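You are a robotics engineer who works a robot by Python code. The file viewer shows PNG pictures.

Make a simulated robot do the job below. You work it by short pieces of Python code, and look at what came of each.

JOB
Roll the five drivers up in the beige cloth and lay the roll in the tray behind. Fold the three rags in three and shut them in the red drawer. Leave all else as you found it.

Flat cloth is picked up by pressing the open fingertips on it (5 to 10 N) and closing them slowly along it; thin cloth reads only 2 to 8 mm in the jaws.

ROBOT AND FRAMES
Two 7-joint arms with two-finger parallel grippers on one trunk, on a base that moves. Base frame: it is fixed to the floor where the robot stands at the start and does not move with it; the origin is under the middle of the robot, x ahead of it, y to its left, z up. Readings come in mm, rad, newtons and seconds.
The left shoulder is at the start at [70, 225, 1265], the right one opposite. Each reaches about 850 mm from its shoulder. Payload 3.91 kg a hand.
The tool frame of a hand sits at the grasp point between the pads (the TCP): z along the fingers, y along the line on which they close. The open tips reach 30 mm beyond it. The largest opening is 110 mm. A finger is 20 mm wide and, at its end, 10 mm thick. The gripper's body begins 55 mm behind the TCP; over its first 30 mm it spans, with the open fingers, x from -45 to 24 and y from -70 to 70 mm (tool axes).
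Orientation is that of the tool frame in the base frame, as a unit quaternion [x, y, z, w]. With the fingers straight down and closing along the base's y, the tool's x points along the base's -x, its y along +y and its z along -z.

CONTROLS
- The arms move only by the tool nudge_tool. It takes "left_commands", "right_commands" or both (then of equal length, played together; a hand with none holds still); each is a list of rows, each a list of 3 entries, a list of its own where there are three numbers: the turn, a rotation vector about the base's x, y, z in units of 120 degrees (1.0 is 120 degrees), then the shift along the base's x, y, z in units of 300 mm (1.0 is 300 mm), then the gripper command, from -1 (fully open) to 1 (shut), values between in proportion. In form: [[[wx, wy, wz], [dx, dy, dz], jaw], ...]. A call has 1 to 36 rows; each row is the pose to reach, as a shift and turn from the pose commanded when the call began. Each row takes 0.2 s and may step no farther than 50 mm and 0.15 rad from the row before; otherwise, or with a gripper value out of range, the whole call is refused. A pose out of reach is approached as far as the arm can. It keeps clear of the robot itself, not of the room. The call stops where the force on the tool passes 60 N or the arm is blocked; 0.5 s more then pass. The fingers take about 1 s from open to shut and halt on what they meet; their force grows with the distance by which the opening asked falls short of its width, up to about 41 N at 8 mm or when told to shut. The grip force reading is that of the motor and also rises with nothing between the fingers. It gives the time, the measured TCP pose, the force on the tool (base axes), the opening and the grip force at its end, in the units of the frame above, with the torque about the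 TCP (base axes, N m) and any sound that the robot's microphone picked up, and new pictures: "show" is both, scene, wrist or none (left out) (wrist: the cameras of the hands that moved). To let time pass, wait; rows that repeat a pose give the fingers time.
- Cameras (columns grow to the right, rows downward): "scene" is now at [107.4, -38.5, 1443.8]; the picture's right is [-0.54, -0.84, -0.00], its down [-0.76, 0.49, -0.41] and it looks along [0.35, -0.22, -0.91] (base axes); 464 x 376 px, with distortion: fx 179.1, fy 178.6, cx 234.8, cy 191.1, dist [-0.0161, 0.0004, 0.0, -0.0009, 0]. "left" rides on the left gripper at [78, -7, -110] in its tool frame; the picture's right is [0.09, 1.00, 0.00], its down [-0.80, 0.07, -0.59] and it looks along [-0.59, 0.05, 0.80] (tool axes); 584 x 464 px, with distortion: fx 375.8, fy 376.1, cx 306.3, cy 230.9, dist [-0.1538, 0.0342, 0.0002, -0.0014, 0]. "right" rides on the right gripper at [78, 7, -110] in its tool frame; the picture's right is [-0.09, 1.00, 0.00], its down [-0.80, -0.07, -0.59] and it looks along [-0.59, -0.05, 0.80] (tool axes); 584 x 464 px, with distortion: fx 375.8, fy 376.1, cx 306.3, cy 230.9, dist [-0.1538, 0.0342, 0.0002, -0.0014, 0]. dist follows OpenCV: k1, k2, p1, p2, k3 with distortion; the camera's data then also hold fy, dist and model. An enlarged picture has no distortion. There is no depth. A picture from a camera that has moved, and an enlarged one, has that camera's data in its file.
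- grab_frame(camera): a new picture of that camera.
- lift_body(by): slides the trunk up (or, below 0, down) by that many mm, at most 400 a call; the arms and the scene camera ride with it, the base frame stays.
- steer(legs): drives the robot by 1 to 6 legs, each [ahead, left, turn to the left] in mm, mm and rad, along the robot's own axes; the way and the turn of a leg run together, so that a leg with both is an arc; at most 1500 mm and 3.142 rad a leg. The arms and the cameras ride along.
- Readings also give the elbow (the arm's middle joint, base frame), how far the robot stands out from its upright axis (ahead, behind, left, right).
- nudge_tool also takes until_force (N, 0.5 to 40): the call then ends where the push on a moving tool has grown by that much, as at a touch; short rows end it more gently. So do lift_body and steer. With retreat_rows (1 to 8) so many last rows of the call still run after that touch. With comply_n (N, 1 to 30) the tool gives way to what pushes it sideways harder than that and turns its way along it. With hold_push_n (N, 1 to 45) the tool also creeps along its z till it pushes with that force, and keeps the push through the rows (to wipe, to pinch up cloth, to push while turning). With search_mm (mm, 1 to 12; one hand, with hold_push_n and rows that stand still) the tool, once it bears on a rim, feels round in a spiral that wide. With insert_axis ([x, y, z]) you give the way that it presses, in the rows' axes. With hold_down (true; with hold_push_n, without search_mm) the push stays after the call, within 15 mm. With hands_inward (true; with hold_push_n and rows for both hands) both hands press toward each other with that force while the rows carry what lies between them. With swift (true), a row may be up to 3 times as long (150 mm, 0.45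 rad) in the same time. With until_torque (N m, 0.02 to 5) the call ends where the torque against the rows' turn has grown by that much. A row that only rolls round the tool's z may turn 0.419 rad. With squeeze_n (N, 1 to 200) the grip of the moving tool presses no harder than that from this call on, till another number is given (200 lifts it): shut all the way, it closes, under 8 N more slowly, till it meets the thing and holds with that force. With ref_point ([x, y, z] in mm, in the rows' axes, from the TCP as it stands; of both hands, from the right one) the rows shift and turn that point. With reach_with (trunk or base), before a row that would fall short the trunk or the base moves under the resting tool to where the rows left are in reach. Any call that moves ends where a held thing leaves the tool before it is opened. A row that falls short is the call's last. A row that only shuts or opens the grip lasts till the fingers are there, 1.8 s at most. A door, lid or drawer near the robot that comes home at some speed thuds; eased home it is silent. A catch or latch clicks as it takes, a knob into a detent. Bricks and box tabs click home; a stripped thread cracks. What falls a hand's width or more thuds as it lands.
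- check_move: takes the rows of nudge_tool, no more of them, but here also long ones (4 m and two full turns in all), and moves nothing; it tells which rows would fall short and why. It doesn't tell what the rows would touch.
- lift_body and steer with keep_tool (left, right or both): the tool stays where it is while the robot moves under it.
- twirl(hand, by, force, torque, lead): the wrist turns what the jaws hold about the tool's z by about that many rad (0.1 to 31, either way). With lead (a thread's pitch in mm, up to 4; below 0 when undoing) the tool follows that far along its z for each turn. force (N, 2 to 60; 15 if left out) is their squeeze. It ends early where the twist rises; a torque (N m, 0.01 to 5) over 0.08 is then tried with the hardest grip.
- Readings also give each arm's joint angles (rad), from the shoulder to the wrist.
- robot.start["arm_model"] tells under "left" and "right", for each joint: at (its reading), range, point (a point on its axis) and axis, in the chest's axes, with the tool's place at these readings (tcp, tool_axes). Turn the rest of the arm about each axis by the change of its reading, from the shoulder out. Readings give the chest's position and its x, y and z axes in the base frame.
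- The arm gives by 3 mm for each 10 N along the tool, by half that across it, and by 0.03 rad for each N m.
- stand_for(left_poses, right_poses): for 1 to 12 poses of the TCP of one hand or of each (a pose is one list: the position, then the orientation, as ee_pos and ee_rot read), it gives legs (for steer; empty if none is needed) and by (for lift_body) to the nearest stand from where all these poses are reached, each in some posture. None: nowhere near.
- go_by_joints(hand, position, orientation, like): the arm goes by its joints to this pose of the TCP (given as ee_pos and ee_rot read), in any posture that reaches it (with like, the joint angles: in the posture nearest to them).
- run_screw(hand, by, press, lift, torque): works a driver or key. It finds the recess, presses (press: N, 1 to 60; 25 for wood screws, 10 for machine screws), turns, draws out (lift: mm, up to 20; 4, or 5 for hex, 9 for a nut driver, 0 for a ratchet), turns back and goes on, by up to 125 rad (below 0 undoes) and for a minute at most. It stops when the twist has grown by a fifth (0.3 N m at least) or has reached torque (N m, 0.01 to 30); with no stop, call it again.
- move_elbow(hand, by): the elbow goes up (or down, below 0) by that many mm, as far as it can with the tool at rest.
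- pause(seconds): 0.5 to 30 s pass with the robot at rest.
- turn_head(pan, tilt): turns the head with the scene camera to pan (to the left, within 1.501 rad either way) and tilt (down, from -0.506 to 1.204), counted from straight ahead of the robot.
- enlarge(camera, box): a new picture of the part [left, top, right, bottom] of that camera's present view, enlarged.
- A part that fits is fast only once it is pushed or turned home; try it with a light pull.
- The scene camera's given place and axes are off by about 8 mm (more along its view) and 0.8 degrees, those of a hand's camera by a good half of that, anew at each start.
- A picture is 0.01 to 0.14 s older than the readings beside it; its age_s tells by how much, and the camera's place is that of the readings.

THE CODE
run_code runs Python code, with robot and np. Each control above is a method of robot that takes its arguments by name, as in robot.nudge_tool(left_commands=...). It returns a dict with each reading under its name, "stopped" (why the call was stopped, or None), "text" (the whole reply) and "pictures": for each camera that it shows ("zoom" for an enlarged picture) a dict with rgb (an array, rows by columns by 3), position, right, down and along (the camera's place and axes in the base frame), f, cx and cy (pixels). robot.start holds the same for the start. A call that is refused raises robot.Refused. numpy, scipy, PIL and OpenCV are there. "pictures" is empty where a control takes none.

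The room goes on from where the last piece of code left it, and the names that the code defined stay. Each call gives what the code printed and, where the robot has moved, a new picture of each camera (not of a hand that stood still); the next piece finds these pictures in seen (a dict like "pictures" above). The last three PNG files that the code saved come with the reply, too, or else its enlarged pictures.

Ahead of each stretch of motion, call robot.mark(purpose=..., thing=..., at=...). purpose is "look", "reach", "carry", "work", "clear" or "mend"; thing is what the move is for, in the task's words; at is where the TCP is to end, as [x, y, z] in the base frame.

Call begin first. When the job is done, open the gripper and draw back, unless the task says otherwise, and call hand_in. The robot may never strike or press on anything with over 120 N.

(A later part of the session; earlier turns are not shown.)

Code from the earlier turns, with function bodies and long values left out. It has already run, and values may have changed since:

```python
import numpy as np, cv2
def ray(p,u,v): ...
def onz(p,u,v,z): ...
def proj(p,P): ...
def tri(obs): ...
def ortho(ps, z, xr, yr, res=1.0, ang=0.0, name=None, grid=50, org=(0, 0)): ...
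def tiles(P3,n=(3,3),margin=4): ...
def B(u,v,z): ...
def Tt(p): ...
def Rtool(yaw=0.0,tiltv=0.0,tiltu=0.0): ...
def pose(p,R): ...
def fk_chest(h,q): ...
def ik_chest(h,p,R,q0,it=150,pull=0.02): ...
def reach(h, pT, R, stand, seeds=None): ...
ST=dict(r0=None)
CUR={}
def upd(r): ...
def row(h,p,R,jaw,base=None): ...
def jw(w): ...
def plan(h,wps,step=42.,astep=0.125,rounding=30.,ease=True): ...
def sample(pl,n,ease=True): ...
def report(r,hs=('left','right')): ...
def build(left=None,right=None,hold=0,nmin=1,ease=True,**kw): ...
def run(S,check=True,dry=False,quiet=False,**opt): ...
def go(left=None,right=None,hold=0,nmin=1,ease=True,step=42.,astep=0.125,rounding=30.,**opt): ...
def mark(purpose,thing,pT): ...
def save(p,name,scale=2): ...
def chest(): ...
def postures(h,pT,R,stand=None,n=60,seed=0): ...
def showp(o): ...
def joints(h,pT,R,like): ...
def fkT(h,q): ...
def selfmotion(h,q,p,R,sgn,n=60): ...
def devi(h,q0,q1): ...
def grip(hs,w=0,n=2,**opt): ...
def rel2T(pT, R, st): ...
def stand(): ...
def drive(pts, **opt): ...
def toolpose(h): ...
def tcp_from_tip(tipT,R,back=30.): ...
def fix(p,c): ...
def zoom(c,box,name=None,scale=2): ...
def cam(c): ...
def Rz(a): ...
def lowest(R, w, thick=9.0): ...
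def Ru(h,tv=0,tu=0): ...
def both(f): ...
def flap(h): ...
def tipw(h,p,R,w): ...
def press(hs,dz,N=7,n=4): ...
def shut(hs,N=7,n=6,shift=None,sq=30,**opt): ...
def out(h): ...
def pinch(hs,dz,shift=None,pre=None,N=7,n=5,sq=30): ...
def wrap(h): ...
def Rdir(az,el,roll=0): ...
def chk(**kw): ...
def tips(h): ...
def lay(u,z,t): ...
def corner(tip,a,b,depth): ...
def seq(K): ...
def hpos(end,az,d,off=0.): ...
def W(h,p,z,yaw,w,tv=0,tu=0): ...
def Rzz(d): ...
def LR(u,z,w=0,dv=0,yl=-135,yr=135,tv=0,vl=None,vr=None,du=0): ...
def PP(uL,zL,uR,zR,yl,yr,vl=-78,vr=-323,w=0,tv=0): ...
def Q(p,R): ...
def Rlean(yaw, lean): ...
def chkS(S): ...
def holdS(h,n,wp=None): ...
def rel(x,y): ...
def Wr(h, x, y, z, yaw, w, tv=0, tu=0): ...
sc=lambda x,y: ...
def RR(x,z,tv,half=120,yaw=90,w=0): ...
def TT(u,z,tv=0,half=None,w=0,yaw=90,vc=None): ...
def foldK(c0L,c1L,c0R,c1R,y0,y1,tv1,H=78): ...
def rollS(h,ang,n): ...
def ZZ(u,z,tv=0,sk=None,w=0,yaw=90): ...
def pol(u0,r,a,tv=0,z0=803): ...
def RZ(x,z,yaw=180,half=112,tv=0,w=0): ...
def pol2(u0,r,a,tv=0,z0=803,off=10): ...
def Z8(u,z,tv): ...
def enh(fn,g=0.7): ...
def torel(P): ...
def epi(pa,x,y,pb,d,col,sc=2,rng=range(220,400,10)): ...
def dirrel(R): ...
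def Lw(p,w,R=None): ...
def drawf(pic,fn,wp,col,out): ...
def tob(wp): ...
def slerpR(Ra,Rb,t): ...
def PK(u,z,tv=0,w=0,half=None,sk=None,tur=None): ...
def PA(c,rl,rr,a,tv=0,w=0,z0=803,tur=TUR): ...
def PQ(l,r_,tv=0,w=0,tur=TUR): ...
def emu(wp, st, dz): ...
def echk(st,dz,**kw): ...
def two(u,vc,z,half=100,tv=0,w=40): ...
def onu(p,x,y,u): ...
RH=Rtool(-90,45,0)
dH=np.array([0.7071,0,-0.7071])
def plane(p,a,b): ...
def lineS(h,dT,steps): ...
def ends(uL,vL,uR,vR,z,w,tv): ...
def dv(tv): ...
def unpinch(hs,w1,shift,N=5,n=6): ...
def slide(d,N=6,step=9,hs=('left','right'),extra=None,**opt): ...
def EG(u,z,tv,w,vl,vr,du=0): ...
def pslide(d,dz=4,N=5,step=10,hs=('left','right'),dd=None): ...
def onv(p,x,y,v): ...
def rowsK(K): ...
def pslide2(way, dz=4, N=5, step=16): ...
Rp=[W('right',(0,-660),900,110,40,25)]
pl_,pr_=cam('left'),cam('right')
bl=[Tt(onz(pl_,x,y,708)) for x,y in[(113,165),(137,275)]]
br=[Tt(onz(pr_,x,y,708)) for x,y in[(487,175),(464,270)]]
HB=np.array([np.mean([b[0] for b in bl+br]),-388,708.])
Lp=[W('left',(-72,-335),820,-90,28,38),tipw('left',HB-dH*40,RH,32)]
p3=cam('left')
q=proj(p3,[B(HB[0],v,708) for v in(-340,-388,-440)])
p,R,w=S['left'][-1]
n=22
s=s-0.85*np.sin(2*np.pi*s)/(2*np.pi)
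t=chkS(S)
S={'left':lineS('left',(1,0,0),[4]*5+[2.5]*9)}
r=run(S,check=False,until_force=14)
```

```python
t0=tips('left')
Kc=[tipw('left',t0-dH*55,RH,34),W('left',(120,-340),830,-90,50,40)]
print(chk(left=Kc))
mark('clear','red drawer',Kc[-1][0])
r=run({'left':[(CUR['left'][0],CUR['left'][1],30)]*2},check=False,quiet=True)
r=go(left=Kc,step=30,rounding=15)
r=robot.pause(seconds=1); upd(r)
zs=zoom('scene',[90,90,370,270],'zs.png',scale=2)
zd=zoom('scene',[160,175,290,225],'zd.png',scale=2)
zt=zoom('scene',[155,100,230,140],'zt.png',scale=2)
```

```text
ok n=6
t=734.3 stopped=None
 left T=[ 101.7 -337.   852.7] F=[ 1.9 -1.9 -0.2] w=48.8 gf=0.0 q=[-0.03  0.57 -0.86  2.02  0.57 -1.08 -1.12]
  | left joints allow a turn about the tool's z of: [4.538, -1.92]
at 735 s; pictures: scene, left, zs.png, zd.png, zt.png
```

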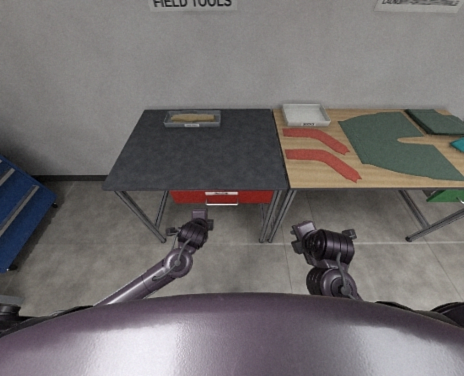

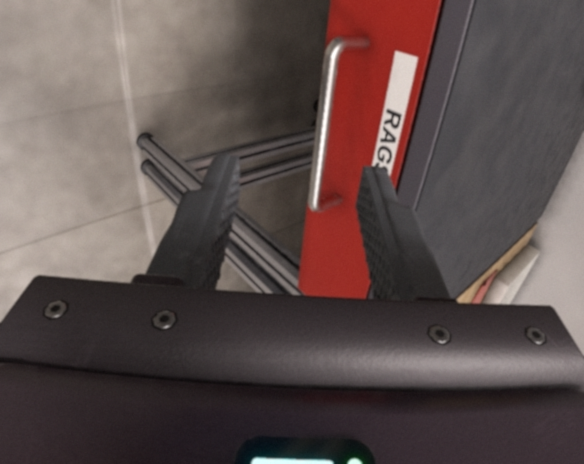

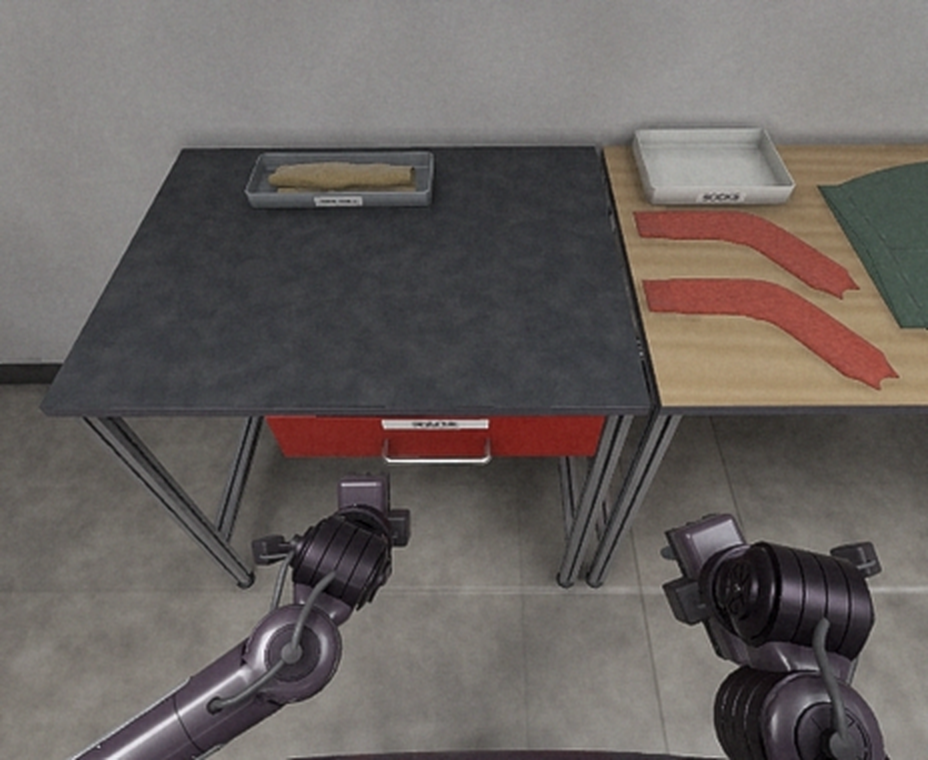

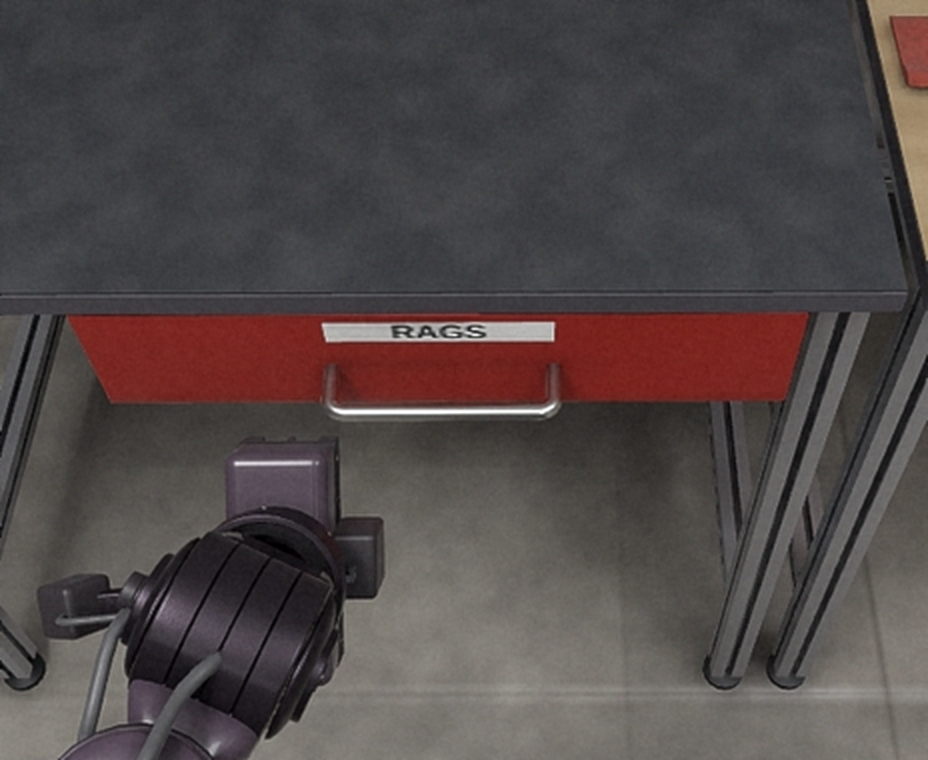

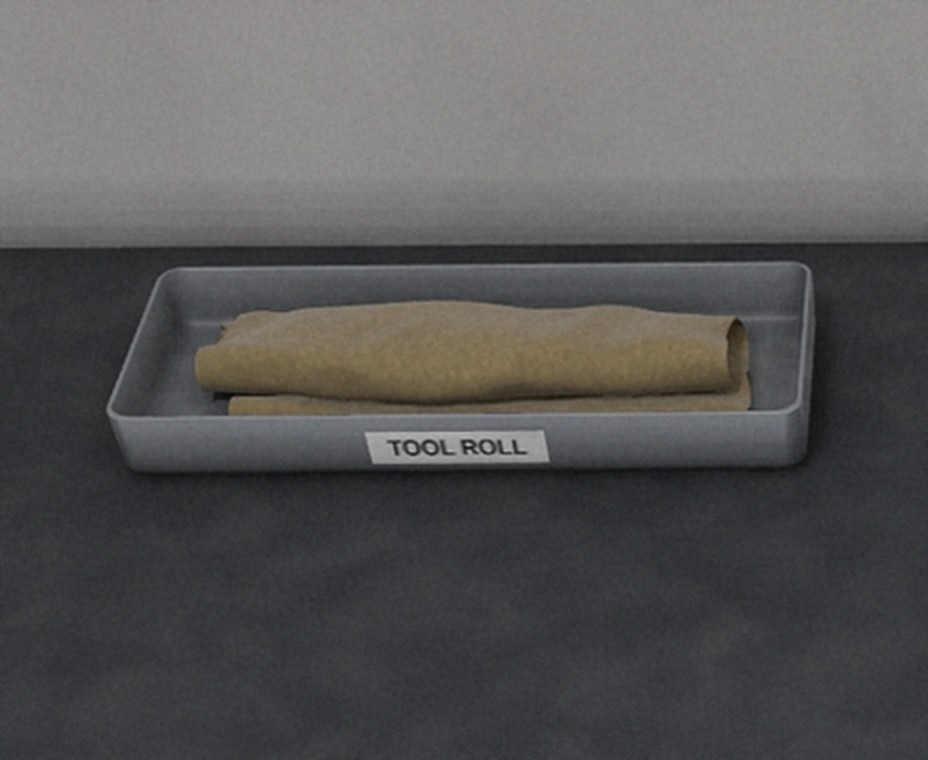

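```python
pl_=cam('left')
print('bar',[np.round(Tt(onz(pl_,x,y,708)),1) for x,y in[(331,70),(317,190)]],'(was u=257.5 at the start)')
print('table edge',np.round(Tt(onz(pl_,474,5,800)),1))
print(ST['last']['left_gripper_width'],ST['last']['right_gripper_width'],tips('left'),tips('right'))
```

```text
bar [array([ 258.1, -330.8,  708. ]), array([ 258.2, -447.1,  708. ])] (was u=257.5 at the start)
table edge [ 295.2 -265.   800. ]
48.8 40.8 [ 121.4 -337.2  830.4] [  -0.  -659.4  900. ]
at 735 s; pictures: none, as the robot has not moved
```

Request:
hand_in()

```text
Handed in.
```

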